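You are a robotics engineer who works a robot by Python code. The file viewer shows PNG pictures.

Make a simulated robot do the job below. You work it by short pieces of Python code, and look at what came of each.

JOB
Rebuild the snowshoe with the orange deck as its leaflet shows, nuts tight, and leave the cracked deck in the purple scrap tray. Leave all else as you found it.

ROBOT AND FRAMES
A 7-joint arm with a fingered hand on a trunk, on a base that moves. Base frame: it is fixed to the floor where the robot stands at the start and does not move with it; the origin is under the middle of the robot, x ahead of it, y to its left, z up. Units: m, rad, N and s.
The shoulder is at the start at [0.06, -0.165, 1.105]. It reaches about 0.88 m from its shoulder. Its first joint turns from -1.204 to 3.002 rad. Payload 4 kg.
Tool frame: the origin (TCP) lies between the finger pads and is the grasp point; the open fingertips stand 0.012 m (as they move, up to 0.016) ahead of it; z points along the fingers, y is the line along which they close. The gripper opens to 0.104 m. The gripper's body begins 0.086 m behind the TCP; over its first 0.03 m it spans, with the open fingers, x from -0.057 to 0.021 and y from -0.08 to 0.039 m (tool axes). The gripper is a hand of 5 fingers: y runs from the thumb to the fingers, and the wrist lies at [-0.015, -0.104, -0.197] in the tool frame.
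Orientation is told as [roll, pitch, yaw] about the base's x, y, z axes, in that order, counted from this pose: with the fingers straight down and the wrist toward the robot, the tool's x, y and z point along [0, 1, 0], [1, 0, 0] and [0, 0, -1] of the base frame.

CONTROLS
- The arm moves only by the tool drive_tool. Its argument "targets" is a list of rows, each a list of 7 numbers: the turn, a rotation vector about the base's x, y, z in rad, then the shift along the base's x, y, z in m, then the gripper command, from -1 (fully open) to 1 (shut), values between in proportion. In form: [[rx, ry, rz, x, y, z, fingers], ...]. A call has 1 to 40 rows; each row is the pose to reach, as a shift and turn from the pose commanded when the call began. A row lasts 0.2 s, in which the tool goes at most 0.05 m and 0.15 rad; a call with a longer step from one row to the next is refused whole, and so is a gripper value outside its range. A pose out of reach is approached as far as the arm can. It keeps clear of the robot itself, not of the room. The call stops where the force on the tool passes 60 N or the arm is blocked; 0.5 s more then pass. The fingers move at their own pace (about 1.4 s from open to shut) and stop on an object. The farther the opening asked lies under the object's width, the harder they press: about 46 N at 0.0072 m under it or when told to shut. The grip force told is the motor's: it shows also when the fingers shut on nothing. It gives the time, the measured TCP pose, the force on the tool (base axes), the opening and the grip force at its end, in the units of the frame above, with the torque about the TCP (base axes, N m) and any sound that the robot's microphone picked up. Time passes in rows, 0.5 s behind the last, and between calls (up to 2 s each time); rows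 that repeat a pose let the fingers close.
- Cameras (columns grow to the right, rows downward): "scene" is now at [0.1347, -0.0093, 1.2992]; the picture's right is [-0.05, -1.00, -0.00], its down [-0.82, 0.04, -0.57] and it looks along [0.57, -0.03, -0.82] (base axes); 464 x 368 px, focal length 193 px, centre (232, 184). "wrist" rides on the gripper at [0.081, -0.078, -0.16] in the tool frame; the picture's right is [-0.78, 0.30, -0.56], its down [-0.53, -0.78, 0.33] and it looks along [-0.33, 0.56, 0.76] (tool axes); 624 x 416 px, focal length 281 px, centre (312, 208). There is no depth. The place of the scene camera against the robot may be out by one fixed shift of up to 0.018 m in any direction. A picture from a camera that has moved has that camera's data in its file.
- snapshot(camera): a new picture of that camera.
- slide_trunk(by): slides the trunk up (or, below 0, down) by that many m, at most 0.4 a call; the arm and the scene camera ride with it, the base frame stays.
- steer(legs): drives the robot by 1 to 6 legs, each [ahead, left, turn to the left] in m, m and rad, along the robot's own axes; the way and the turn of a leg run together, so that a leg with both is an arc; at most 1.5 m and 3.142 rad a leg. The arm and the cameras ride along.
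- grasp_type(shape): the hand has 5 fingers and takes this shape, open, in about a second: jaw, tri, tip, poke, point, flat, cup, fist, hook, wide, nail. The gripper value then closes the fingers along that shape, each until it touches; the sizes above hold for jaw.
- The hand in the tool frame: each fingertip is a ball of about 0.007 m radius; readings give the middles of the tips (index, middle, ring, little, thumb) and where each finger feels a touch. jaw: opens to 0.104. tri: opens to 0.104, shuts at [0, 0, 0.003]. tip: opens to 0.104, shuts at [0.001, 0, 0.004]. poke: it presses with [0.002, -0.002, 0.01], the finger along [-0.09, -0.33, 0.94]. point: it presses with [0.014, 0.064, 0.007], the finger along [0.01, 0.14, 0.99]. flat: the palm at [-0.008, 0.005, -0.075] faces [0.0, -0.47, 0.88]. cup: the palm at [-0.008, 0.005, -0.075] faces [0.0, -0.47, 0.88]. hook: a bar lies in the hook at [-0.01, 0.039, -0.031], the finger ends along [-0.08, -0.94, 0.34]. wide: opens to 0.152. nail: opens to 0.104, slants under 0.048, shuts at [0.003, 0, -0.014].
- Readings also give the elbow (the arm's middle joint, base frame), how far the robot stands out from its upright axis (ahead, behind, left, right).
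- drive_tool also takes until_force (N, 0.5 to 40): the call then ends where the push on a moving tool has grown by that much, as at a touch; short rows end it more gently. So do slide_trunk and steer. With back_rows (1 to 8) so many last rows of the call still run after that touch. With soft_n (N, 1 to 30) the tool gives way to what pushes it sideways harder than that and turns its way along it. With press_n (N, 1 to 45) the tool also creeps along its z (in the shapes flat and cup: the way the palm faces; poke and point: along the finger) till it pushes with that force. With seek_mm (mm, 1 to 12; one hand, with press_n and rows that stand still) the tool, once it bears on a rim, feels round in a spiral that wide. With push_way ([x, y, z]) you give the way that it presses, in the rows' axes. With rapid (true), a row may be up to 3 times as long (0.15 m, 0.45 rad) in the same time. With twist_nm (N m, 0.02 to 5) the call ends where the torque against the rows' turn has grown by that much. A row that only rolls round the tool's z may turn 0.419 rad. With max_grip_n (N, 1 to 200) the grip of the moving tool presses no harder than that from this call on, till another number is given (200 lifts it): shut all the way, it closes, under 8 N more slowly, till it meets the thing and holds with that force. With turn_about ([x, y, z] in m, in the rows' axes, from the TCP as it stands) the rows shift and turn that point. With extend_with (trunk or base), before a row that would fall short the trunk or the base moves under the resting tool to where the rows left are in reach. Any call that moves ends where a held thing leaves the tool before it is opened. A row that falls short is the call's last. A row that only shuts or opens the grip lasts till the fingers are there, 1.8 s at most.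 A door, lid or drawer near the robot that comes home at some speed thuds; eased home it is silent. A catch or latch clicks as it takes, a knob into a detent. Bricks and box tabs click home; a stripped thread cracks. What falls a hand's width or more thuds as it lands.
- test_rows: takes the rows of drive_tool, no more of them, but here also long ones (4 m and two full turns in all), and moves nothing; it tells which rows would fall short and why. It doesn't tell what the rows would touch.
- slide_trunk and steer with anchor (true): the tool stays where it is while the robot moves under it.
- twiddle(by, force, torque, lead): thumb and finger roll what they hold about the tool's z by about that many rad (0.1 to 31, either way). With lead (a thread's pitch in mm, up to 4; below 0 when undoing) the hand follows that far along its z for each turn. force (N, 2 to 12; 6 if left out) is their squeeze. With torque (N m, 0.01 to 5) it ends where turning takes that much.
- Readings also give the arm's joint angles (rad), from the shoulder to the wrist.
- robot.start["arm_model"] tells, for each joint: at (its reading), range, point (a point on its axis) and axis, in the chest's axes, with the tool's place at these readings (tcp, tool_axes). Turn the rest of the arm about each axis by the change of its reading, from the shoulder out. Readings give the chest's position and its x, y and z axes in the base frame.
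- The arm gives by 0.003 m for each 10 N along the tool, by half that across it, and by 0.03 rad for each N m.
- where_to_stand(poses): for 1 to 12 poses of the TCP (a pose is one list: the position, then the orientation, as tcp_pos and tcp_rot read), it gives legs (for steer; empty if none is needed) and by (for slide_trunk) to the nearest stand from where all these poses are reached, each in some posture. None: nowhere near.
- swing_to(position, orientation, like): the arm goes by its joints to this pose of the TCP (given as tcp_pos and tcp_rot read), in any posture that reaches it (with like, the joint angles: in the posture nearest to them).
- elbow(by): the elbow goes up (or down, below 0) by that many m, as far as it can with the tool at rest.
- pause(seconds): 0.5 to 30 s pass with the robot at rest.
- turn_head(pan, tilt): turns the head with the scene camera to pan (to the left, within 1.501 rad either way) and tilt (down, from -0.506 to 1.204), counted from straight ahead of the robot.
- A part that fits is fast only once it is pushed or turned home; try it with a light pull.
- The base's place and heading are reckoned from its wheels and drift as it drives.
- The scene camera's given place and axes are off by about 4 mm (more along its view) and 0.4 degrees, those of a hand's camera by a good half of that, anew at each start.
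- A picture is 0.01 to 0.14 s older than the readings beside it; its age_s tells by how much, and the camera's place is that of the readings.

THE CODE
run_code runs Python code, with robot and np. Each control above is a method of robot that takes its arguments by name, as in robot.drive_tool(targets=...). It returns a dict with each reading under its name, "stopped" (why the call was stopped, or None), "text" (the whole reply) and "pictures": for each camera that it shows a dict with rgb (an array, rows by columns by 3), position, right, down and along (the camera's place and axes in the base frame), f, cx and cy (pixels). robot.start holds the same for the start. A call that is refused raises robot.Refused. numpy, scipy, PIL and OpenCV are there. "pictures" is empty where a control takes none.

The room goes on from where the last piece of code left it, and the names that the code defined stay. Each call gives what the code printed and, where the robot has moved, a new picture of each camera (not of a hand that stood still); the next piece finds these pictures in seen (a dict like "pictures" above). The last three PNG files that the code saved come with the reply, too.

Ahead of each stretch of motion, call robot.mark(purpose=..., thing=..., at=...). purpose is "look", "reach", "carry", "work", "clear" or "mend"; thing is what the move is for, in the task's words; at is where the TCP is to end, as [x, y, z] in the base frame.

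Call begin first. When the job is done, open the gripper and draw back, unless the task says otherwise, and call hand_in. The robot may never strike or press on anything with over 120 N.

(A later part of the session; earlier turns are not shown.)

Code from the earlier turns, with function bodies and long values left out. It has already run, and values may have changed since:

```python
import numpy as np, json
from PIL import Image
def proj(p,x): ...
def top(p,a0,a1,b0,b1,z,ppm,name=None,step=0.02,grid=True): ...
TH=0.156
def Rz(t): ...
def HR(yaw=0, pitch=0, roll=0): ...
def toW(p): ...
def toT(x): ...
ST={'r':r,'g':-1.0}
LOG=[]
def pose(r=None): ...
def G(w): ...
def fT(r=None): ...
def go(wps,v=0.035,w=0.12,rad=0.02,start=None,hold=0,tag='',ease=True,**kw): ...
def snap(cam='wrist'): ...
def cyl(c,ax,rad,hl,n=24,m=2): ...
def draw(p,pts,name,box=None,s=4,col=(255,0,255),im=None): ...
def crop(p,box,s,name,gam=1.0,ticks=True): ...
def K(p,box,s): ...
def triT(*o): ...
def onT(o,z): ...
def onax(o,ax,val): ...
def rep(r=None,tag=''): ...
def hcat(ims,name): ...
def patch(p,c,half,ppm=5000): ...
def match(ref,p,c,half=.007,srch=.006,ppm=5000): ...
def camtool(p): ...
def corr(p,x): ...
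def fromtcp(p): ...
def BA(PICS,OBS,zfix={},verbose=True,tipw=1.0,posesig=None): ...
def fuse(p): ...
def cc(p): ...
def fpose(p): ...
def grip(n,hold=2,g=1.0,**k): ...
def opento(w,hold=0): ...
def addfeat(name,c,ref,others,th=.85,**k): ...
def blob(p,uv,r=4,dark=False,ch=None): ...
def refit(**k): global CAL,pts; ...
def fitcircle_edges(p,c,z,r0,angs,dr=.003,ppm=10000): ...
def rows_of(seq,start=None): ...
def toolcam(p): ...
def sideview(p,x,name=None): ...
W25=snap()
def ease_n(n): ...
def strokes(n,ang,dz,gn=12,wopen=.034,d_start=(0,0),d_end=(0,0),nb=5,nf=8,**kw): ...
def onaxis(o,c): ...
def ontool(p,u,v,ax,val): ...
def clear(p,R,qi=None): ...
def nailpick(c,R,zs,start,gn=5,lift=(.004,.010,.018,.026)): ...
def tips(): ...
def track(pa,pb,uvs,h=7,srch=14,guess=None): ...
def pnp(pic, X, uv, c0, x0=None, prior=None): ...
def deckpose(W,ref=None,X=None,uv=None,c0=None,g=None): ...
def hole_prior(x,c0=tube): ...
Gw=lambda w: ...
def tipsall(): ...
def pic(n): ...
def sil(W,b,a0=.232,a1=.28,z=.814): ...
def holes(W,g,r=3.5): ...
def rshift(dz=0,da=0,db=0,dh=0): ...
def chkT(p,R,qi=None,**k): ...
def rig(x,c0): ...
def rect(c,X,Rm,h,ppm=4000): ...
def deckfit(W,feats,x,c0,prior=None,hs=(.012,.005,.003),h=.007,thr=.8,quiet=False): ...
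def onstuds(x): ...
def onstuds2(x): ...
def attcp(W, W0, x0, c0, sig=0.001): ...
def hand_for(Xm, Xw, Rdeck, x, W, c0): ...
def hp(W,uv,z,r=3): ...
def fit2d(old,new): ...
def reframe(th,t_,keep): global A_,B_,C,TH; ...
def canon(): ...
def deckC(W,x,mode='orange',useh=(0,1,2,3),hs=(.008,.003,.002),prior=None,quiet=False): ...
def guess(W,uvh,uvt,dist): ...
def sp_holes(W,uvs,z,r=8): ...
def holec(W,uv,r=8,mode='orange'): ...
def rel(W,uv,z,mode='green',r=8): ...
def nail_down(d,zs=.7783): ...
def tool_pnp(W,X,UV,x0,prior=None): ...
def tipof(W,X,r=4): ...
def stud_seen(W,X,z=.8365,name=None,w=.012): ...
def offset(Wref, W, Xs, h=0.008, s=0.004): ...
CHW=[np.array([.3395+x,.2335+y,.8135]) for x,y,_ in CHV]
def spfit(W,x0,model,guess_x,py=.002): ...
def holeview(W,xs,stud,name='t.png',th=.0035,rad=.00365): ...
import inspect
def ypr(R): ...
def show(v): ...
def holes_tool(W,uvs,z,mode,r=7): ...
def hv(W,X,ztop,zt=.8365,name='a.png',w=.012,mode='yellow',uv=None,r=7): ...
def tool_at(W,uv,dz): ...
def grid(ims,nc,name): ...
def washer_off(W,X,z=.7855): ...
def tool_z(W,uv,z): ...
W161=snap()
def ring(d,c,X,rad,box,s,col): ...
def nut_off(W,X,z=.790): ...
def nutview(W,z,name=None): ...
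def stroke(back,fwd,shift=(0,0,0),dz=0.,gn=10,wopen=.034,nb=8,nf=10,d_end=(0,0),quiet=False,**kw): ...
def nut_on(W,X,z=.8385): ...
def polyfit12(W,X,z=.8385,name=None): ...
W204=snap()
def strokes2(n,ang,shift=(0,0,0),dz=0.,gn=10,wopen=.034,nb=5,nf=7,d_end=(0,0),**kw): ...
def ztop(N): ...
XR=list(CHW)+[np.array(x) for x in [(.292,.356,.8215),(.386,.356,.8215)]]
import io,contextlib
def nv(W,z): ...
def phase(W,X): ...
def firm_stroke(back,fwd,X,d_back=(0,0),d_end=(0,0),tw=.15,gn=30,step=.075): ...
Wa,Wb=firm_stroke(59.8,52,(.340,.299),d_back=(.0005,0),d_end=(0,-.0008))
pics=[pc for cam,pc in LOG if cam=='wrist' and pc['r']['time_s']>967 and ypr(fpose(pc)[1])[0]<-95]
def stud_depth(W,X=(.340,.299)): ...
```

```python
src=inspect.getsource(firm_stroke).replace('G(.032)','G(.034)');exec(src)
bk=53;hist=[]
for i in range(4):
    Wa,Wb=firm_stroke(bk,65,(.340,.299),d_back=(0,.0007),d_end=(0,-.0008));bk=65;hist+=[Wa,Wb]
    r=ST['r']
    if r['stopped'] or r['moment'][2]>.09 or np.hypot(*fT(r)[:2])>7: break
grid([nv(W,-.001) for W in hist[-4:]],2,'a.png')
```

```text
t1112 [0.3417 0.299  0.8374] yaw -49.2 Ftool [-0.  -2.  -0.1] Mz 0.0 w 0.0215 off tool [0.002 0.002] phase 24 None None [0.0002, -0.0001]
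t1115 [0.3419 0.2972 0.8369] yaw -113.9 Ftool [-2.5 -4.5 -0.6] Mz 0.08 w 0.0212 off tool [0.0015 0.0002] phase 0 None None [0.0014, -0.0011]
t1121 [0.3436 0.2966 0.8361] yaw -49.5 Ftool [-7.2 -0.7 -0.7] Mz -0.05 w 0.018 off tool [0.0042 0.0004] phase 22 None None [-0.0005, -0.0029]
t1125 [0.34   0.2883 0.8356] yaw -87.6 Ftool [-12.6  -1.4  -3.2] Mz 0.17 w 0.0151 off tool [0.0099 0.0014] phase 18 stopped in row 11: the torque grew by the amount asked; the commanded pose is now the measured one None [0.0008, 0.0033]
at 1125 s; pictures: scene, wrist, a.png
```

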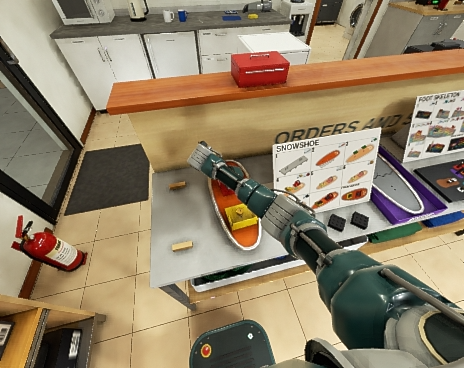

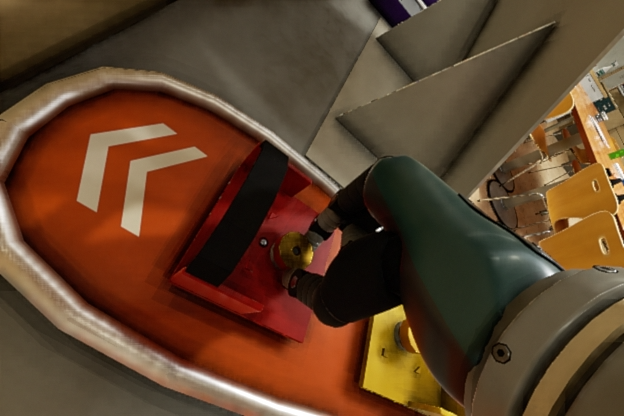

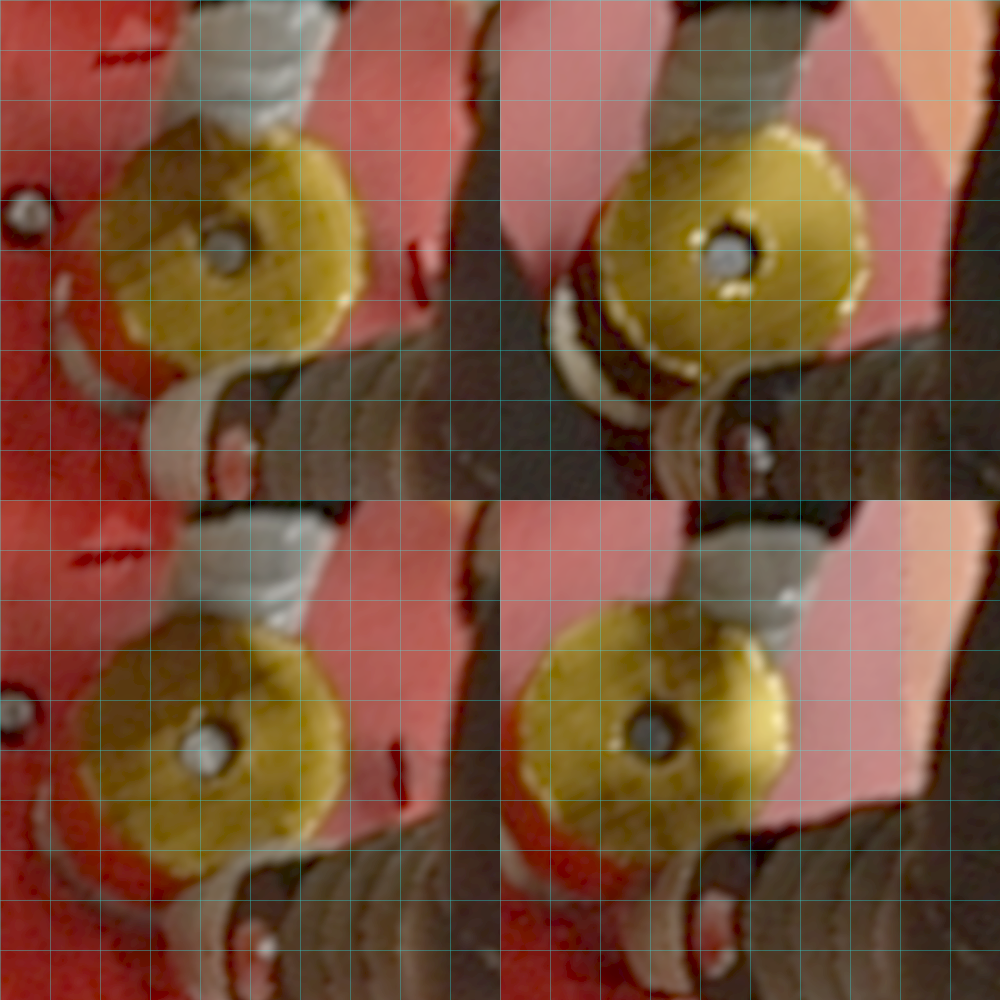

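```python
opento(.036,0)
W211=snap();p,R=fpose(W211);c=cc(W211)
with contextlib.redirect_stdout(io.StringIO()): d=nut_on(W211,(.340,.2985),.8385)
print(p,d,phase(W211,(.340,.2985))[0]);offset(W161,W211,CHW)
p,R=pose()
t=p+[d[0],d[1],0];t[2]=.8385
r=go([(t,HR(-62),None)],v=.003,w=.1,hold=2)
W212=snap();d=nut_on(W212,(.340,.2985),.8385);print(pose()[1].T@np.r_[d,0],phase(W212,(.340,.2985))[0])
hcat([nv(W211,-.001),nv(W212,-.001)],'a.png')
```

```text
open p [0.3408 0.2894 0.8355] ypr [-87.6   0.3  -1.3] F [-0.1 -0.7  0.5] M [ 0.01 -0.   -0.02] w 0.0372 gf 0.0 q [0.83, 0.14, -0.84, 1.0, 0.09, -1.89, 2.0] {'mean force': [-0.87, -10.03, 0.67], 'touch': [[0.0032, 0.028, 0.0126], None, None, None, None]}
[0.34010413 0.2895484  0.835243  ] [0.00041617 0.00928159] phase 18
offsets mm [[-0.2, 0.6], [-0.4, 0.6], [-0.5, 0.7], [-0.4, 0.5], [-0.4, 0.5], [-0.4, 0.5]]
 p [0.3429 0.3023 0.8376] ypr [-62.3   0.1   0.1] F [ 0.4 -0.1  0. ] M [ 0.03 -0.   -0.02] w 0.0366 gf 0.1 q [0.78, 0.29, -0.92, 1.24, 0.1, -1.7, 1.71] {'mean force': [-0.35, 0.02, -0.01]}
nut [0.3406 0.3002 0.8385] tcp [0.3421 0.3014 0.8381] off [-0.0007 -0.0013]
[-8.55361804e-04 -1.18709474e-03 -2.04245782e-06] phase 18
at 1129 s; pictures: scene, wrist, a.png
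```

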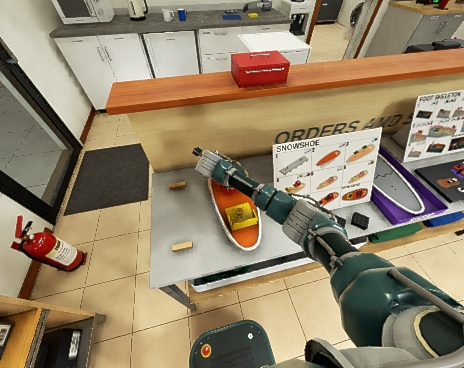

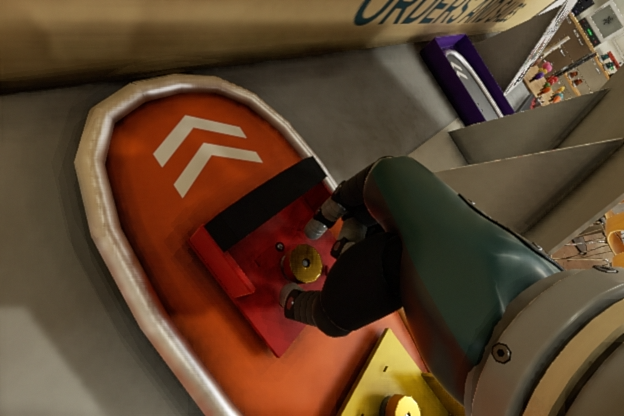

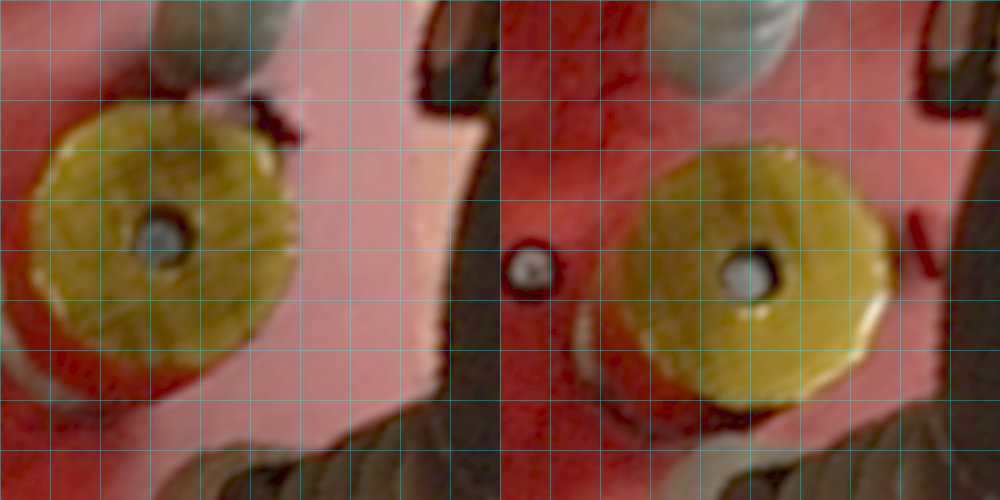

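```python
def state(X,tag=''):
    r=ST['r'];p,R=pose();F=np.array(r.get('mean force') or r['ft_force']);F=Rz(TH).T@F;W=snap()
    with contextlib.redirect_stdout(io.StringIO()): d=nut_on(W,X,.8385)
    tq=r['moment'][2]+(-d[0]*F[1]+d[1]*F[0])
    print(tag,'t%.0f'%r['time_s'],p.round(4),'yaw',ypr(R)[0],'Ftool',(R.T@F).round(1),'Mz',r['moment'][2],'tq %.2f'%tq,'w',r['width'],'off',(R.T@np.r_[d,0])[:2].round(4),phase(W,X)[0],r['stopped'],r.get('sound'),np.array(r['fingertips'])[[0,4],0].tolist())
    return W,tq,R.T@np.r_[d,0],F
XN=(.3403,.2995);p,R=pose();dw=Rz(TH)@(R@np.array([0,-.0008,0]))
r=robot.drive_tool(targets=[[0,0,0,float(dw[0]),float(dw[1]),0,1.]]*4,max_grip_n=30);ST['r']=r;ST['g']=1.
W,tq,o,F=state(XN);hist=[W]
for i in range(5):
    r=robot.drive_tool(targets=[[0,0,float(-.04*(k+1)),0,0,0,1.] for k in range(4)],twist_nm=.2);ST['r']=r
    W,tq,o,F=state(XN);hist.append(W)
    if r['stopped'] or tq>.2 or abs(o[0])>.003 or np.hypot(*F[:2])>9: break
grid([nv(W,-.001) for W in hist],3,'a.png')
```

```text
t1131 [0.3406 0.301  0.8386] yaw -62.4 Ftool [-0.6 -1.5  0.1] Mz 0.0 tq 0.00 w 0.016 off [-0.0008 -0.0009] phase 20 None None [0.0002, 0.0001]
 t1132 [0.3402 0.3014 0.8382] yaw -70.9 Ftool [ 1.4 -1.1  0.4] Mz 0.02 tq 0.02 w 0.0154 off [-0.0014 -0.0006] phase 0 None None [0.0015, -0.0031]
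 t1133 [0.3405 0.3011 0.8382] yaw -80.2 Ftool [ 1.6 -0.6  0.4] Mz 0.11 tq 0.11 w 0.0152 off [-0.0015 -0.0019] phase 18 None None [0.0014, -0.0044]
 t1134 [0.3407 0.3016 0.838 ] yaw -89.1 Ftool [-1.8  0.3  0.8] Mz 0.18 tq 0.18 w 0.0148 off [-0.0012 -0.0015] phase 6 None None [-0.0004, -0.0025]
 t1135 [0.3419 0.3005 0.8374] yaw -98.3 Ftool [-2.8 -0.2 -1. ] Mz 0.29 tq 0.29 w 0.0151 off [-0.0001 -0.0005] phase 24 None None [-0.0004, -0.0001]
at 1135 s; pictures: scene, wrist, a.png
```

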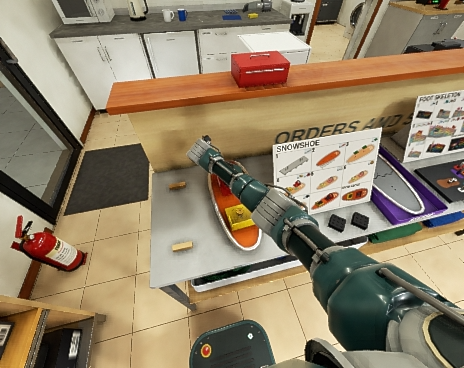

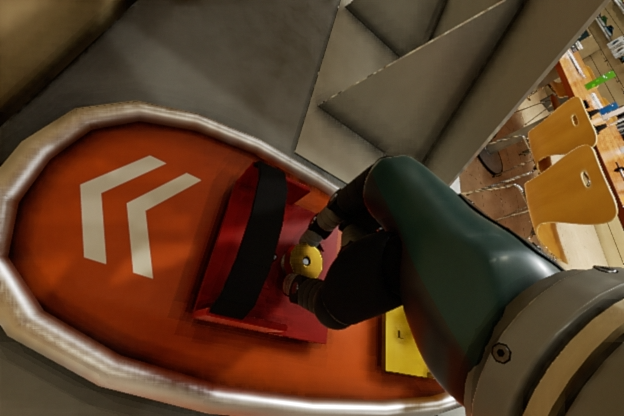

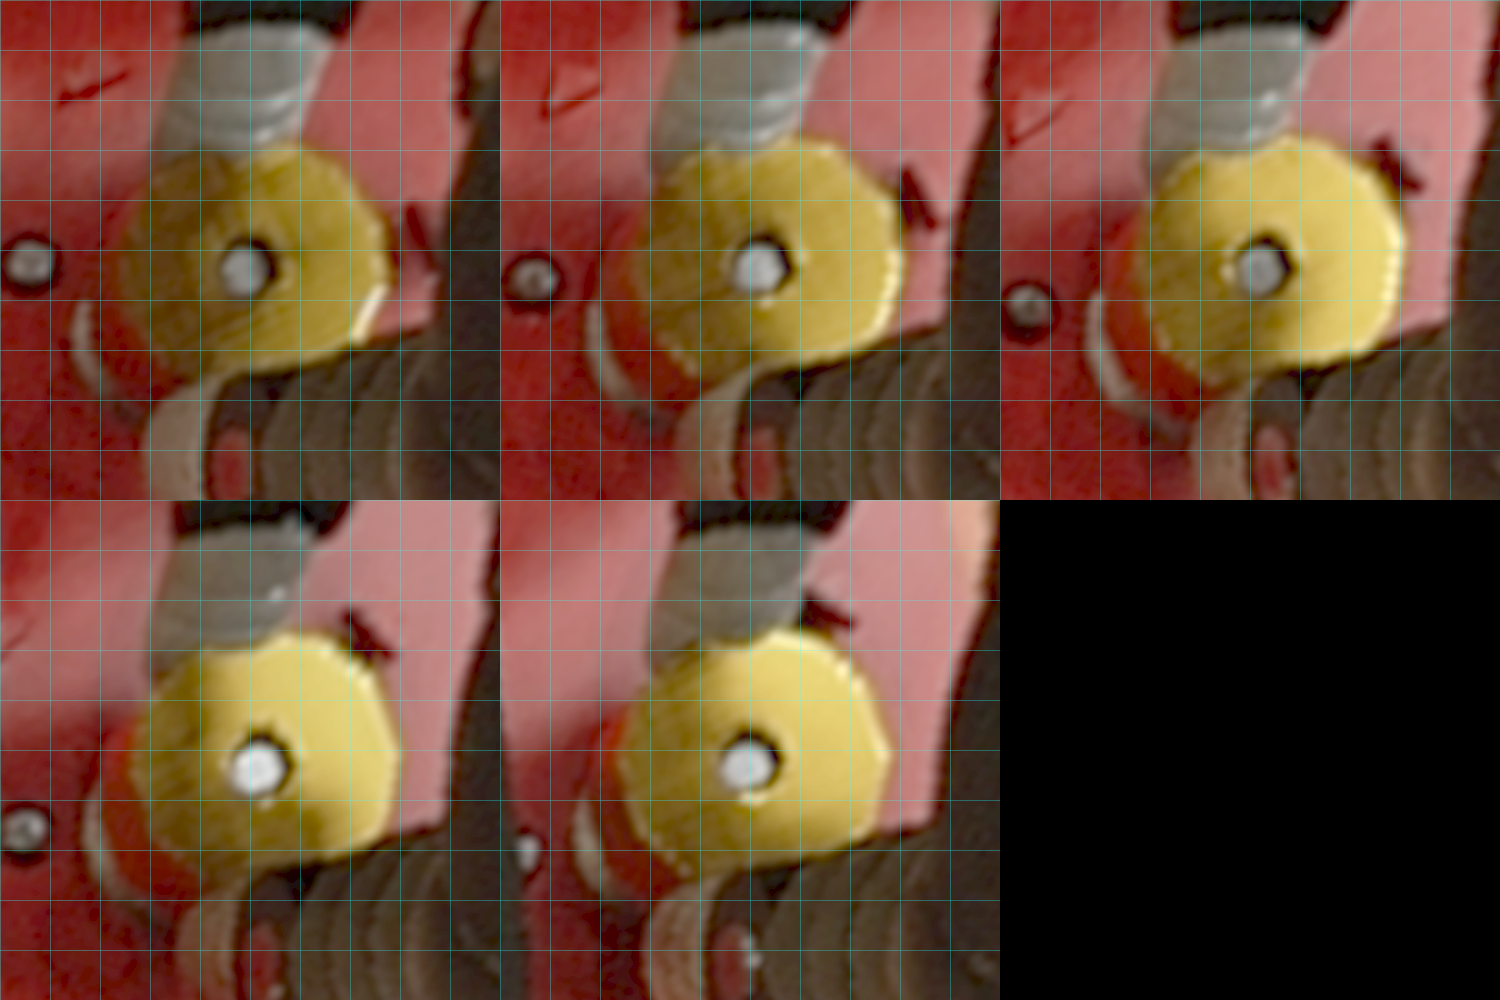

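```python
p,R=pose()
robot.mark(purpose='clear',thing='brass thumb nut (toe)',at=toW([.340,.298,.875]).tolist())
opento(.036,0)
W213=snap();print(phase(W213,XN)[0])
p,R=pose()
r=go([([p[0]-.0005,p[1]-.001,.848],R,None),([p[0]-.001,p[1]-.004,.868],R,None)],v=.014,rad=.002)
W214=snap()
robot.mark(purpose='mend',thing='brass thumb nut (heel)',at=toW([.3375,.170,.8385]).tolist())
wps=[([.340,.27,.882],HR(-85),None),([.338,.20,.885],HR(-25),None),([.3375,.172,.875],HR(10),None),([.3375,.170,.862],HR(15),None)]
r=go(wps,v=.025,w=.14)
r=go([([.3375,.170,.848],HR(15),None)],v=.005,start=ST['cmd'],hold=1)
W215=snap();XHN=(.3372,.170);d=nut_on(W215,XHN,.8385);print(phase(W215,XHN)[0])
hcat([crop(W214,(230,215,340,325),5.5,None,gam=.7),nv(W215,.0095)],'a.png')
```

```text
open p [0.3407 0.3023 0.8388] ypr [-98.8  -0.1   0.4] F [ 0.8 -0.1  0.1] M [ 0.03 -0.   -0.04] w 0.0358 gf 0.1 q [0.89, 0.07, -0.78, 0.83, 0.08, -1.9, 2.14] {'mean force': [-0.24, -0.68, 0.43]}
phase 24
 p [0.3414 0.2979 0.8668] ypr [-98.8  -0.2   0.4] F [-0.6 -0.1 -0.7] M [ 0.    0.01 -0.01] w 0.0356 gf 0.0 q [0.89, 0.1, -0.76, 0.94, 0.08, -1.99, 2.12] {}
 p [0.3365 0.1682 0.8634] ypr [15.   0.3  0.2] F [ 0.2  0.1 -0.6] M [ 0.04  0.   -0.04] w 0.0356 gf 0.1 q [0.8, 0.97, -1.32, 1.99, 0.48, -0.95, 0.98] {}
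 p [0.3362 0.1697 0.8492] ypr [15.   0.3  0.3] F [ 1.4 -0.8  0.4] M [ 0.03 -0.02  0.02] w 0.0356 gf 0.2 q [0.78, 0.96, -1.32, 1.96, 0.46, -0.92, 0.98] {}
nut [0.3371 0.1705 0.8385] tcp [0.3361 0.1695 0.8487] off [0.0013 0.0018]
phase 24
at 1143 s; pictures: scene, wrist, a.png
```

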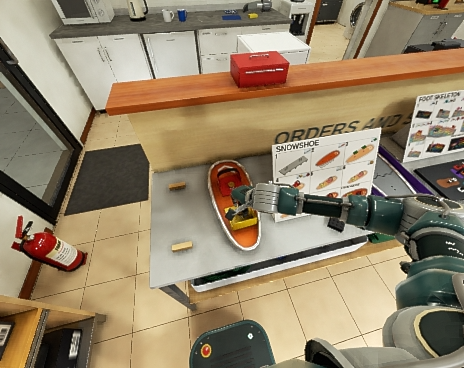

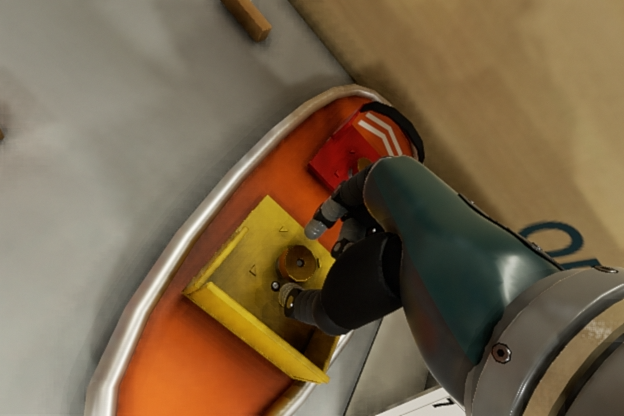

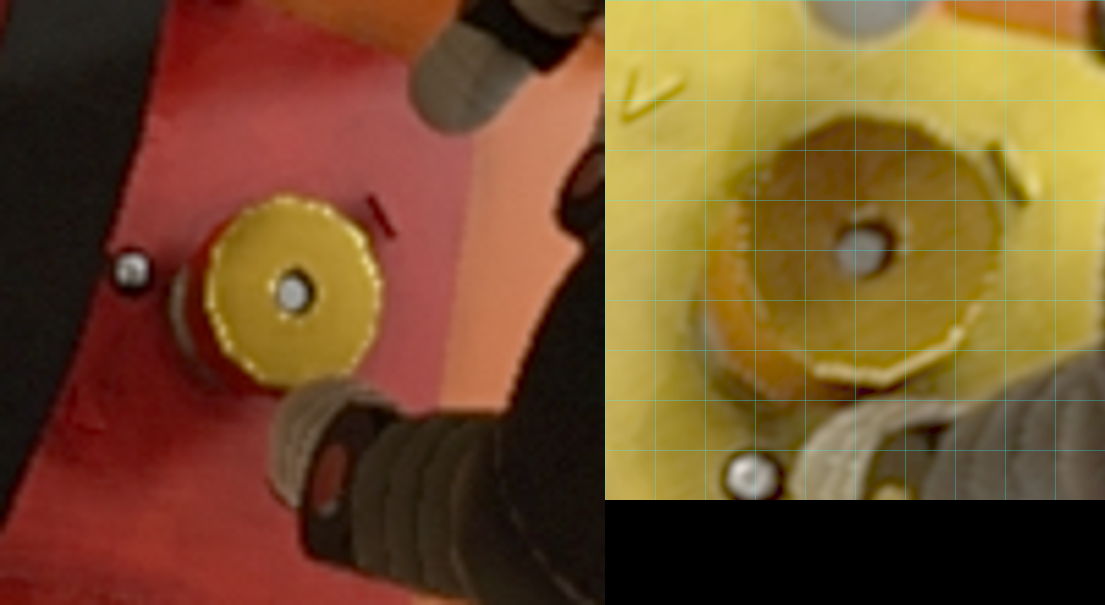

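```python
p,R=pose()
r=go([([p[0]+.0006,p[1]+.0013,.844],R,None),([p[0]+.0006,p[1]+.0013,.8385],R,None)],v=.003,rad=.001,until_force=3,hold=0)
W,tq,o,F=state(XHN,'open')
dw=Rz(TH)@(R@np.array([(o[0]+.0008)*.7,o[1]*.7,0]))
if np.linalg.norm(dw)<.003:
    r=robot.drive_tool(targets=[[0,0,0,float(dw[0]),float(dw[1]),0,G(.036)]]*2+[[0,0,0,float(dw[0]),float(dw[1]),0,1.]]*4,max_grip_n=30);ST['r']=r;ST['g']=1.
    W,tq,o,F=state(XHN);hist=[W]
    if abs(o[0])<.0022:
        for i in range(8):
            r=robot.drive_tool(targets=[[0,0,float(-.04*(k+1)),0,0,0,1.] for k in range(4)],twist_nm=.2);ST['r']=r
            W,tq,o,F=state(XHN);hist.append(W)
            if r['stopped'] or tq>.22 or abs(o[0])>.003 or np.hypot(*F[:2])>8: break
    grid([nv(W,-.001) for W in hist[-6:]],3,'a.png')
```

```text
p [0.3369 0.1707 0.8372] ypr [15.2  0.5  0.1] F [-0.  -0.8  0.1] M [0.01 0.01 0.02] w 0.0356 gf 0.2 q [0.76, 0.94, -1.33, 1.93, 0.44, -0.9, 0.98] {}
open t1145 [0.3369 0.1707 0.8372] yaw 15.2 Ftool [ 0.2 -0.8 -0.1] Mz 0.02 tq 0.02 w 0.0356 off [-0.001   0.0003] phase 22 None None [-0.0004, 0.0003]
 t1147 [0.3373 0.1703 0.8363] yaw 15.2 Ftool [ 0.5 -0.5 -0. ] Mz 0.07 tq 0.07 w 0.0177 off [-0.0021  0.0005] phase 24 None None [0.0011, -0.0002]
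 t1148 [0.3325 0.1709 0.8375] yaw 6.3 Ftool [ 9.3 -0.7 -0.1] Mz 0.1 tq 0.10 w 0.0161 off [-0.0068 -0.    ] phase 14 None None [0.0006, 0.0056]
at 1148 s; pictures: scene, wrist, a.png
```

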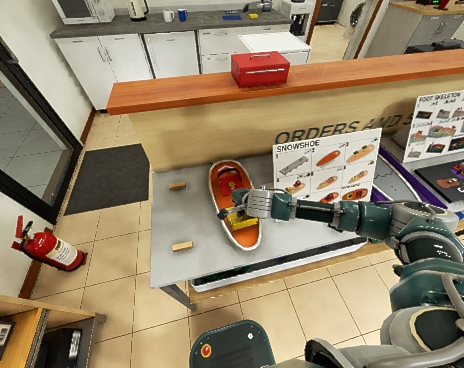

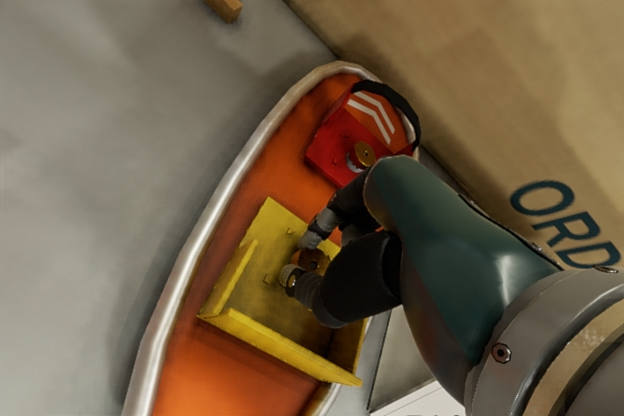

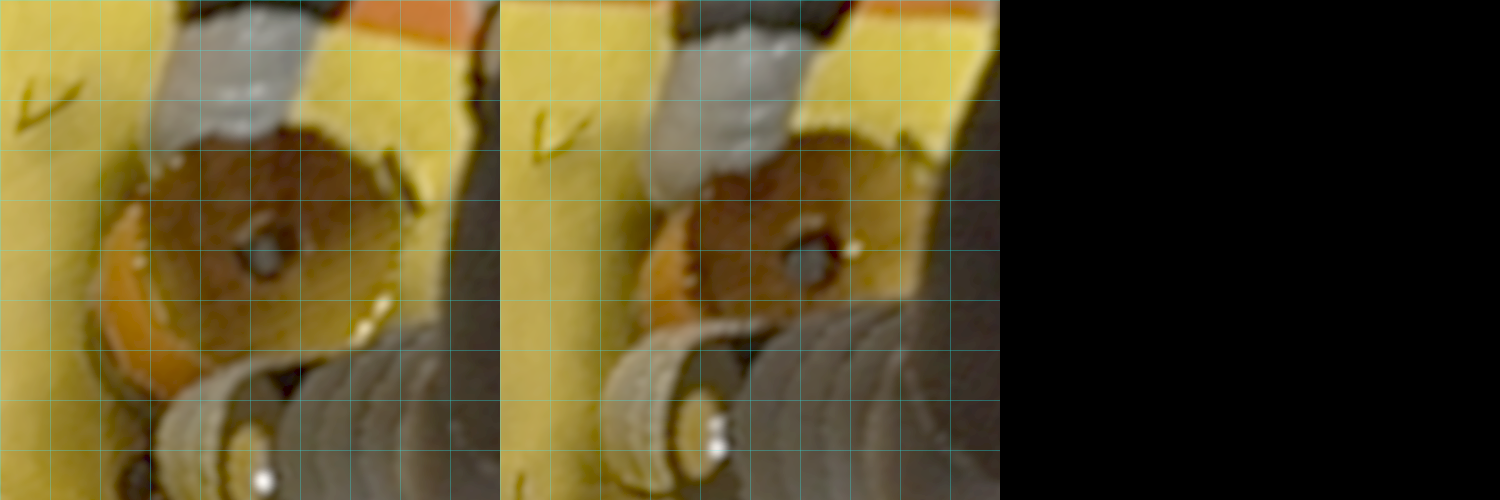

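```python
opento(.036,0)
W,tq,o,F=state(XHN,'open');ph=int(phase(W,XHN)[0].split()[1])
yaw=(ph+15)%30;yaw=yaw if yaw>10 else yaw+30;yaw=yaw if yaw<33 else yaw-30;print('yaw',yaw)
p,R=pose();d=R@o
r=go([([p[0]+d[0]*.9,p[1]+d[1]*.9,.8385],HR(yaw),None)],v=.002,w=.1,hold=2)
W,tq,o,F=state(XHN,'open')
nv(W,-.001).save('a.png')
```

```text
open p [0.3328 0.1701 0.838 ] ypr [6.3 0.2 0.6] F [-0.  -0.3 -0.5] M [0.03 0.04 0.02] w 0.036 gf 0.1 q [0.72, 0.9, -1.28, 1.95, 0.36, -1.04, 1.14] {'mean force': [-3.91, -0.39, 0.48]}
open t1150 [0.3328 0.1701 0.838 ] yaw 6.3 Ftool [ 3.9  0.6 -0.4] Mz 0.02 tq 0.02 w 0.036 off [-0.0063 -0.0002] phase 24 None None [-0.0007, 0.0]
yaw 9
 p [0.3421 0.1707 0.8392] ypr [ 8.2 -0.1 -0.3] F [-0.  -0.1  0.3] M [-0.05  0.01  0.  ] w 0.036 gf 0.1 q [0.73, 0.92, -1.29, 1.95, 0.39, -1.01, 1.09] {'mean force': [-0.26, -0.45, 0.23]}
open t1152 [0.3421 0.1707 0.8392] yaw 8.2 Ftool [ 0.4 -0.4 -0.2] Mz 0.0 tq -0.00 w 0.036 off [0.0047 0.0002] phase 24 None None [-0.0004, 0.0]
at 1152 s; pictures: scene, wrist, a.png
```

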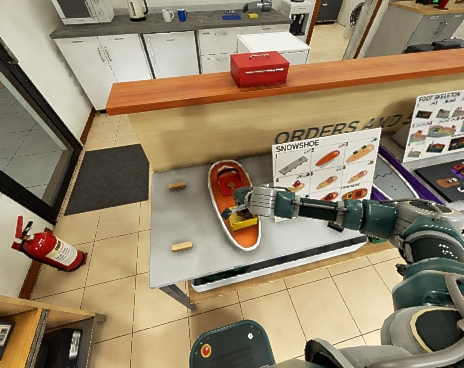

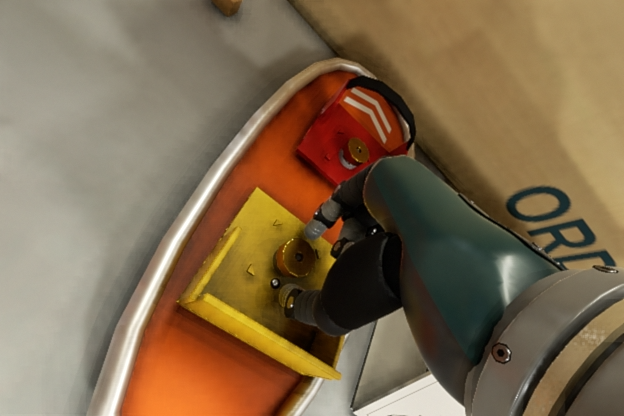

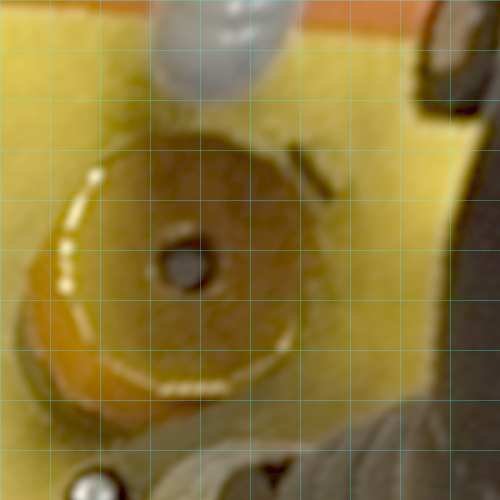

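```python
p,R=pose();d=R@o
r=go([([p[0]+d[0]*.9,p[1]+d[1]*.9,.8380],HR(9),None)],v=.002,w=.1,hold=2)
W,tq,o,F=state(XHN,'open')
if abs(o[0])<.0011:
    r=robot.drive_tool(targets=[[0,0,0,0,0,0,1.]]*4,max_grip_n=30);ST['r']=r;ST['g']=1.
    W,tq,o,F=state(XHN);hist=[W]
    if abs(o[0])<.0015:
        for i in range(8):
            r=robot.drive_tool(targets=[[0,0,float(-.04*(k+1)),0,0,0,1.] for k in range(4)],twist_nm=.2);ST['r']=r
            W,tq,o,F=state(XHN);hist.append(W)
            if r['stopped'] or tq>.22 or abs(o[0])>.003 or np.hypot(*F[:2])>8: break
    grid([nv(W,-.001) for W in hist[-6:]],3,'a.png')
```

```text
p [0.3399 0.1721 0.8375] ypr [ 9.2  0.5 -0. ] F [-0.1 -0.4 -0.2] M [-0.04  0.02  0.01] w 0.036 gf 0.1 q [0.73, 0.92, -1.29, 1.94, 0.38, -0.99, 1.08] {'mean force': [-0.14, 0.15, -0.3]}
open t1153 [0.3399 0.1721 0.8375] yaw 9.2 Ftool [0.1 0.2 0.3] Mz 0.01 tq 0.01 w 0.036 off [ 0.0005 -0.0007] phase 26 None None [-0.0004, 0.0]
 t1155 [0.3443 0.1713 0.8375] yaw 8.8 Ftool [-4.1 -0.1 -0.2] Mz -0.04 tq -0.04 w 0.0151 off [0.0065 0.0001] phase 24 None None [0.0009, -0.0027]
at 1155 s; pictures: scene, wrist, a.png
```

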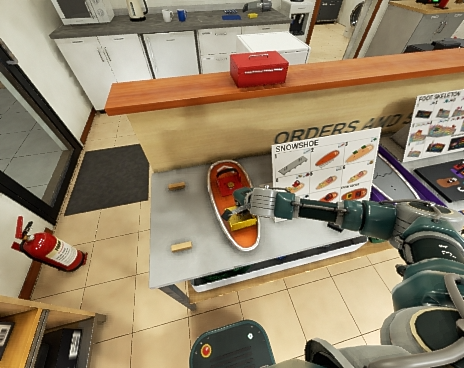

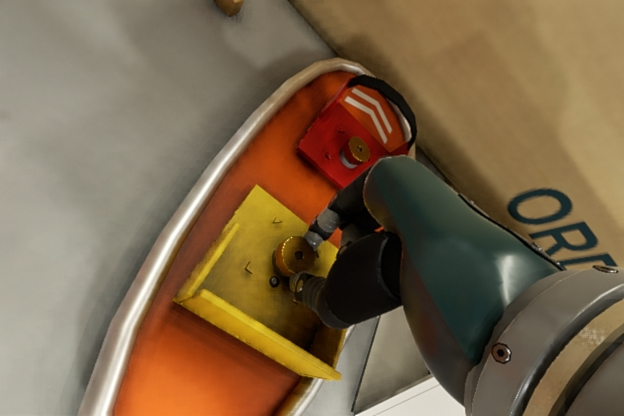

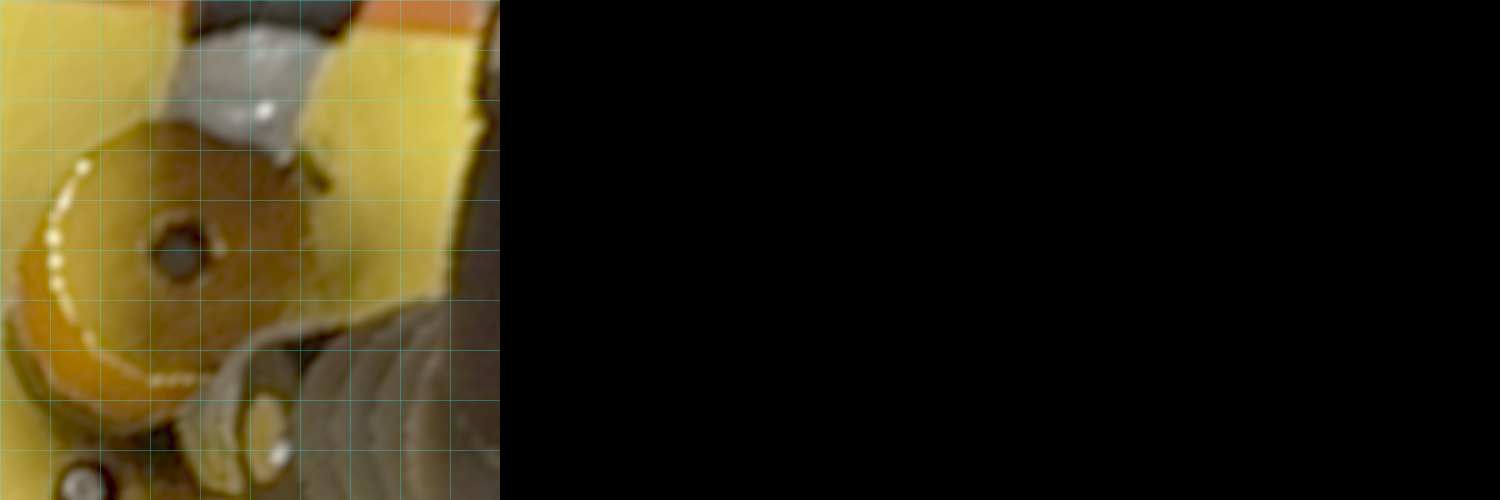

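```python
opento(.036,0)
st=(np.array([.3399,.1721,.8375]),HR(9))
r=go([([.3385,.1712,.850],HR(9),None),([.338,.1712,.888],HR(14),None)],v=.014,start=st,rad=.003)
cmd=ST['cmd']
r=robot.grasp_type(shape='tri');ST['r']=r;ST['g']=-1
r=go([([.338,.171,.885],HR(14),G(.07)),([.338,.171,.876],HR(14),G(.045)),([.338,.171,.862],HR(14),G(.038)),([.338,.171,.850],HR(14),G(.038))],v=.005,start=cmd,hold=1);tipsall()
W216=snap();d=nut_on(W216,XHN,.8385);print(phase(W216,XHN)[0])
```

```text
open p [0.3441 0.1726 0.8354] ypr [ 8.9  0.4 -0.5] F [ 0.6 -0.1 -0.3] M [ 0.02 -0.    0.  ] w 0.0374 gf 0.1 q [0.72, 0.93, -1.29, 1.94, 0.38, -0.99, 1.08] {'mean force': [2.24, 0.49, 0.25]}
 p [0.3363 0.1716 0.8887] ypr [14.5  0.4 -0.2] F [ 0.5  0.1 -0.9] M [-0.03 -0.01  0.01] w 0.0365 gf 0.0 q [0.81, 0.98, -1.26, 2.04, 0.53, -1.02, 0.95] {}
 p [0.3367 0.1691 0.8498] ypr [14.5  0.3 -0.2] F [ 0.2  0.2 -0.1] M [ 0.   -0.04  0.01] w 0.0371 gf 0.0 q [0.74, 0.95, -1.28, 1.97, 0.45, -0.95, 0.97] {}
   tool [[0.008, 0.0248, 0.0042], [-0.0095, 0.0275, 0.0031], [-0.0254, -0.0082, -0.0548], [0.0002, -0.0271, 0.0037]]
   table [[0.3228, 0.1911, 0.8457], [0.339, 0.1981, 0.8469], [0.3632, 0.1672, 0.9047], [0.3433, 0.1428, 0.8459]]
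nut [0.3367 0.1694 0.8385] tcp [0.3373 0.1682 0.8496] off [-0.0002  0.002 ]
phase 26
at 1162 s; pictures: scene, wrist
```

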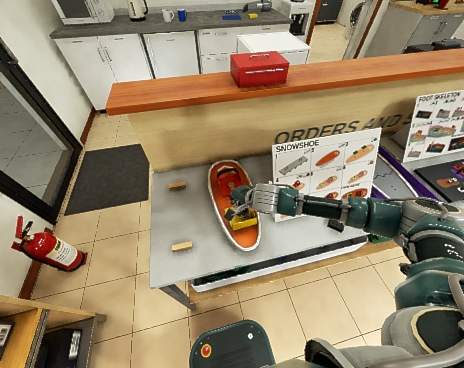

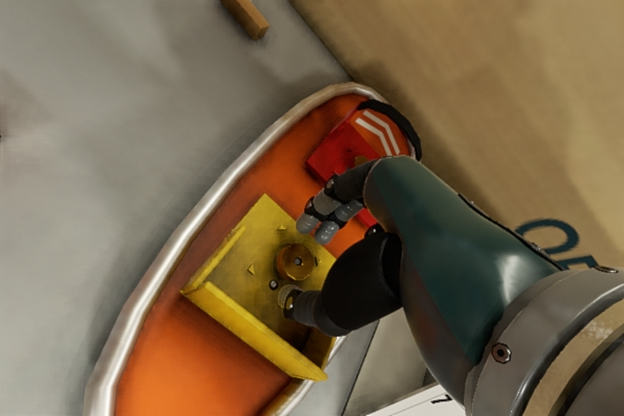

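```python
p,R=pose()
r=go([([p[0]-.0006,p[1]+.0007,.845],R,None),([p[0]-.0006,p[1]+.0007,.8385],R,None)],v=.003,rad=.001,until_force=3)
W,tq,o,F=state(XHN,'open')
if abs(o[0]+.0008)<.002 and abs(o[1]-.001)<.0025:
    r=robot.drive_tool(targets=[[0,0,0,0,0,0,1.]]*4,max_grip_n=26);ST['r']=r;ST['g']=1.
    W,tq,o,F=state(XHN);hist=[W];print(r['touch'],r['fingertips'])
    if abs(o[0]+.0008)<.003 and np.hypot(*F[:2])<7:
        for i in range(6):
            r=robot.drive_tool(targets=[[0,0,float(-.035*(k+1)),0,0,0,1.] for k in range(4)],twist_nm=.2);ST['r']=r
            W,tq,o,F=state(XHN);hist.append(W)
            if r['stopped'] or tq>.22 or abs(o[0]+.0008)>.0035 or np.hypot(*F[:2])>8: break
    grid([nv(W,-.001) for W in hist[-6:]],3,'a.png')
```

```text
p [0.3353 0.1694 0.8386] ypr [14.5  0.3 -0.1] F [ 0.1 -0.2  0.4] M [0.01 0.02 0.01] w 0.0371 gf 0.0 q [0.74, 0.93, -1.31, 1.94, 0.43, -0.93, 0.99] {}
open t1164 [0.3353 0.1694 0.8386] yaw 14.5 Ftool [-0.  -0.2 -0.4] Mz 0.01 tq 0.01 w 0.0371 off [-0.0029  0.0007] phase 26 None None [0.008, 0.0002]
at 1164 s; pictures: scene, wrist
```

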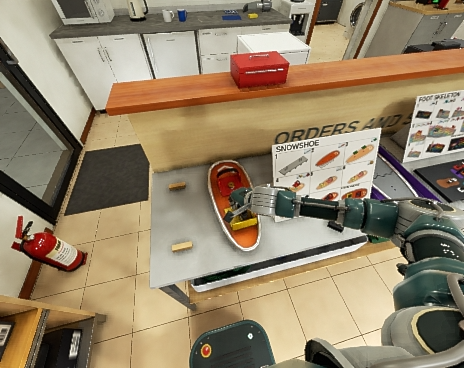

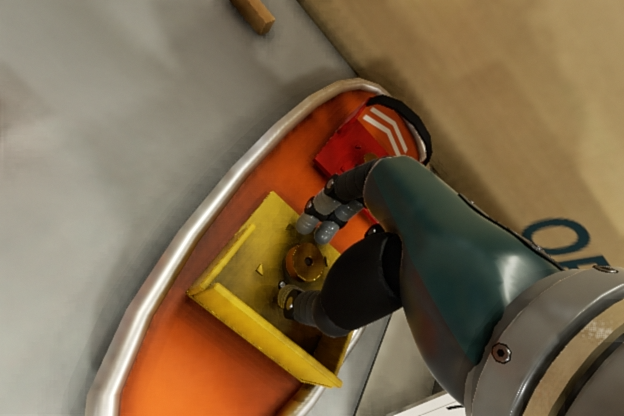

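```python
p,R=pose();dw=Rz(TH)@(R@np.array([-.0014,0,0]))
r=robot.drive_tool(targets=[[0,0,0,float(dw[0]),float(dw[1]),0,1.]]*5,max_grip_n=26);ST['r']=r;ST['g']=1.
W,tq,o,F=state(XHN);hist=[W];print(r['touch'],r['fingertips'])
if abs(o[0]+.0008)<.003 and np.hypot(*F[:2])<7:
    for i in range(6):
        r=robot.drive_tool(targets=[[0,0,float(-.035*(k+1)),0,0,0,1.] for k in range(4)],twist_nm=.2);ST['r']=r
        W,tq,o,F=state(XHN);hist.append(W)
        if r['stopped'] or tq>.22 or abs(o[0]+.0008)>.0035 or np.hypot(*F[:2])>8: break
grid([nv(W,-.001) for W in hist[-6:]],3,'a.png')
```

```text
t1165 [0.3362 0.1693 0.8375] yaw 14.6 Ftool [-0.1 -0.3 -0.2] Mz 0.05 tq 0.05 w 0.0154 off [-0.001   0.0006] phase 16 None None [0.0087, -0.0015]
[[0.0057, 0.0104, 0.0034], [-0.007, 0.0109, 0.0027], None, None, [-0.0003, -0.0147, 0.0037]] [[0.0087, 0.014, 0.0037], [-0.0097, 0.0128, 0.0032], [-0.0255, -0.0064, -0.0597], [-0.0359, -0.0076, -0.0658], [-0.0015, -0.0172, 0.0035]]
 t1167 [0.3359 0.1697 0.8379] yaw 6.6 Ftool [ 0.3 -1.6 -0.3] Mz 0.22 tq 0.22 w 0.0143 off [-0.001 -0.   ] phase 16 None None [0.0079, -0.0027]
at 1167 s; pictures: scene, wrist, a.png
```

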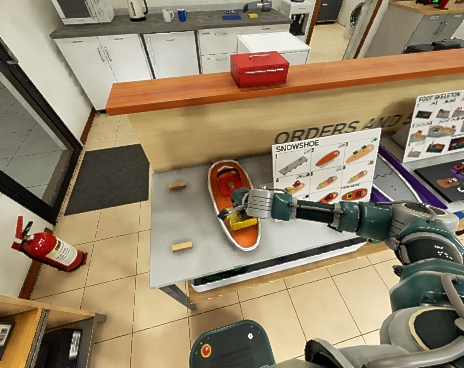

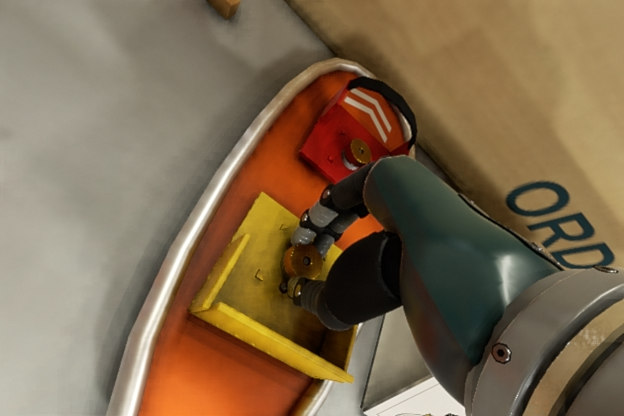

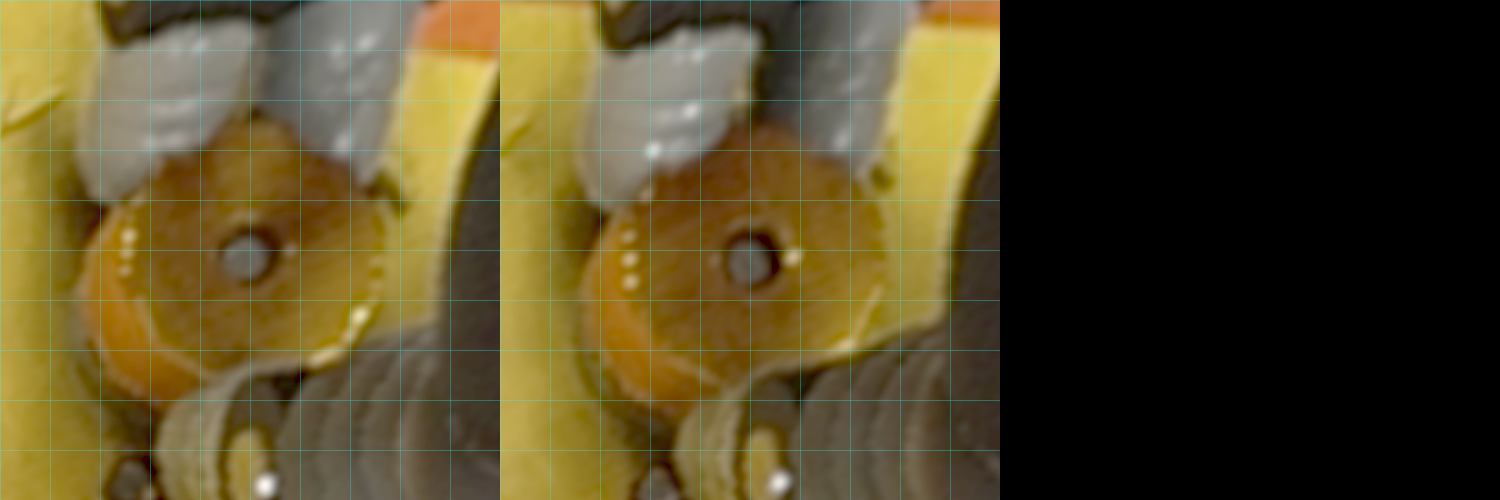

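```python
r=robot.drive_tool(targets=[[0,0,float(-.025*(k+1)),0,0,0,1.] for k in range(4)]+[[0,0,-.1,0,0,0,1.]],twist_nm=.1);ST['r']=r
W,tq,o,F=state(XHN)
for n in ['W8','W9','W10','W11','W12','W13','W14','W15','W16']:
    if n in globals(): print(n,fpose(globals()[n])[0].round(4),ypr(fpose(globals()[n])[1]),globals()[n]['r']['width'],globals()[n]['r'].get('touch'),globals()[n]['r']['ft_force'])
grid([crop(globals()[n],(200,150,420,370),2.3,None,gam=.6) for n in ['W9','W10','W11','W12','W13','W14','W15','W16'] if n in globals()],4,'a.png')
```

```text
t1168 [0.3344 0.1706 0.8378] yaw 1.1 Ftool [ 2.7 -0.6 -1.1] Mz 0.16 tq 0.16 w 0.0143 off [-0.0032 -0.0004] phase 28 None None [0.007, 0.004]
W8 [0.3342 0.1612 0.9124] [ 89.8   0.2 -10.3] 0.0742 None [-0.5, 0.1, 0.2]
W9 [0.3329 0.1772 0.8352] [89.9  0.4 -9.8] 0.055 [[0.0122, 0.0374, 0.0111], None, None, None, [0.0, -0.0302, 0.003]] [-1.5, 0.2, 7.2]
W10 [0.3357 0.1778 0.8365] [ 89.8   0.  -10.2] 0.0456 [[0.0094, 0.0262, 0.0054], [-0.0081, 0.0244, 0.0041], None, None, [-0.0004, -0.0281, 0.0033]] [-1.5, 0.7, 3.3]
W11 [0.3361 0.177  0.8468] [ 89.9  -0.4 -10.1] 0.0407 [[0.0079, 0.0247, 0.004], [-0.008, 0.0227, 0.0041], None, None, [0.0001, -0.0294, 0.0032]] [0.4, 0.4, -1.0]
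W12 [0.7897 0.0478 0.7939] [44.6  0.1 -9.8] 0.0404 [[0.0085, 0.024, 0.0038], [-0.0085, 0.0225, 0.0041], None, None, [-0.0001, -0.0295, 0.0031]] [0.2, 0.4, 1.7]
W13 [0.3372 0.286  0.8964] [-89.8   0.1   4.7] 0.0662 None [0.7, 0.3, 1.1]
W14 [0.3391 0.2914 0.8359] [-90.1  -0.3   5.1] 0.0428 [[0.009, 0.0259, 0.0035], [-0.0085, 0.026, 0.0039], None, None, [0.0, -0.0258, 0.003]] [1.4, -0.3, 0.8]
W15 [0.3381 0.2906 0.8469] [-90.2  -0.3   5.2] 0.0415 [[0.0089, 0.0264, 0.0042], [-0.0091, 0.0249, 0.0038], None, None, [0.0001, -0.0265, 0.0028]] [-0.2, 0.6, -0.2]
W16 [0.6996 0.0494 0.7934] [-44.6   0.    5.1] 0.0409 [[0.0087, 0.0249, 0.0044], [-0.0088, 0.0252, 0.0036], None, None, [-0.0001, -0.0266, 0.0027]] [-0.5, 0.0, 0.5]
at 1168 s; pictures: scene, wrist
```

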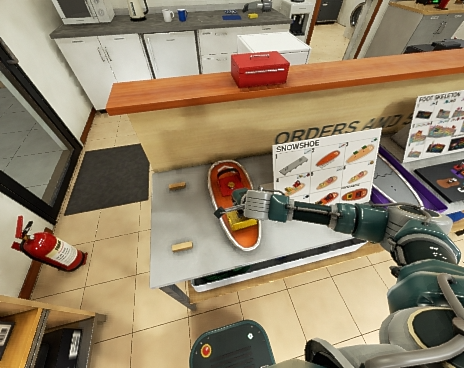

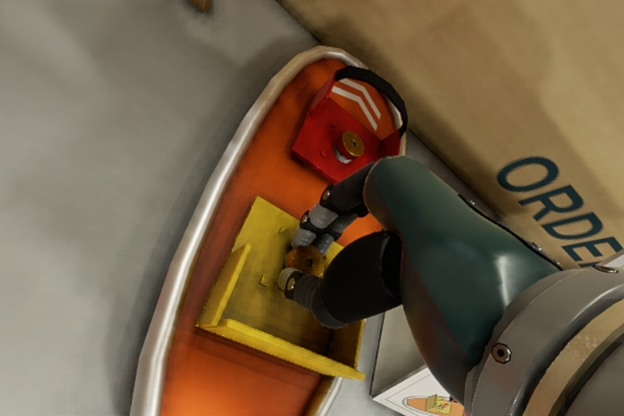

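```python
robot.mark(purpose='clear',thing='brass thumb nut (heel)',at=toW([.337,.170,.87]).tolist())
opento(.036,0)
p,R=pose()
r=go([(p+[0,0,.010],R,None),([p[0],p[1],.868],R,None)],v=.014,rad=.002)
W217=snap();ph,I=phase(W217,XHN);print(ph);ph2,I2=phase(W216,XHN);print(ph2)
hcat([I2,I],'b.png')
grid([crop(globals()[n],(200,150,420,370),2.3,None,gam=.6) for n in ['W8','W10','W11','W12','W13','W14','W15','W16']],4,'a.png')
```

```text
open p [0.3359 0.171  0.8386] ypr [0.8 0.2 0.1] F [0.  0.1 0.4] M [ 0.01  0.01 -0.02] w 0.0368 gf 0.1 q [0.69, 0.88, -1.25, 1.96, 0.32, -1.13, 1.21] {'mean force': [-0.84, -0.08, -0.86]}
 p [0.3364 0.1706 0.8687] ypr [0.9 0.2 0.1] F [ 0.9 -0.   0.3] M [-0.02 -0.02  0.01] w 0.0368 gf 0.0 q [0.73, 0.9, -1.22, 2.02, 0.38, -1.18, 1.19] {}
phase 28
phase 26
at 1171 s; pictures: scene, wrist, b.png
```

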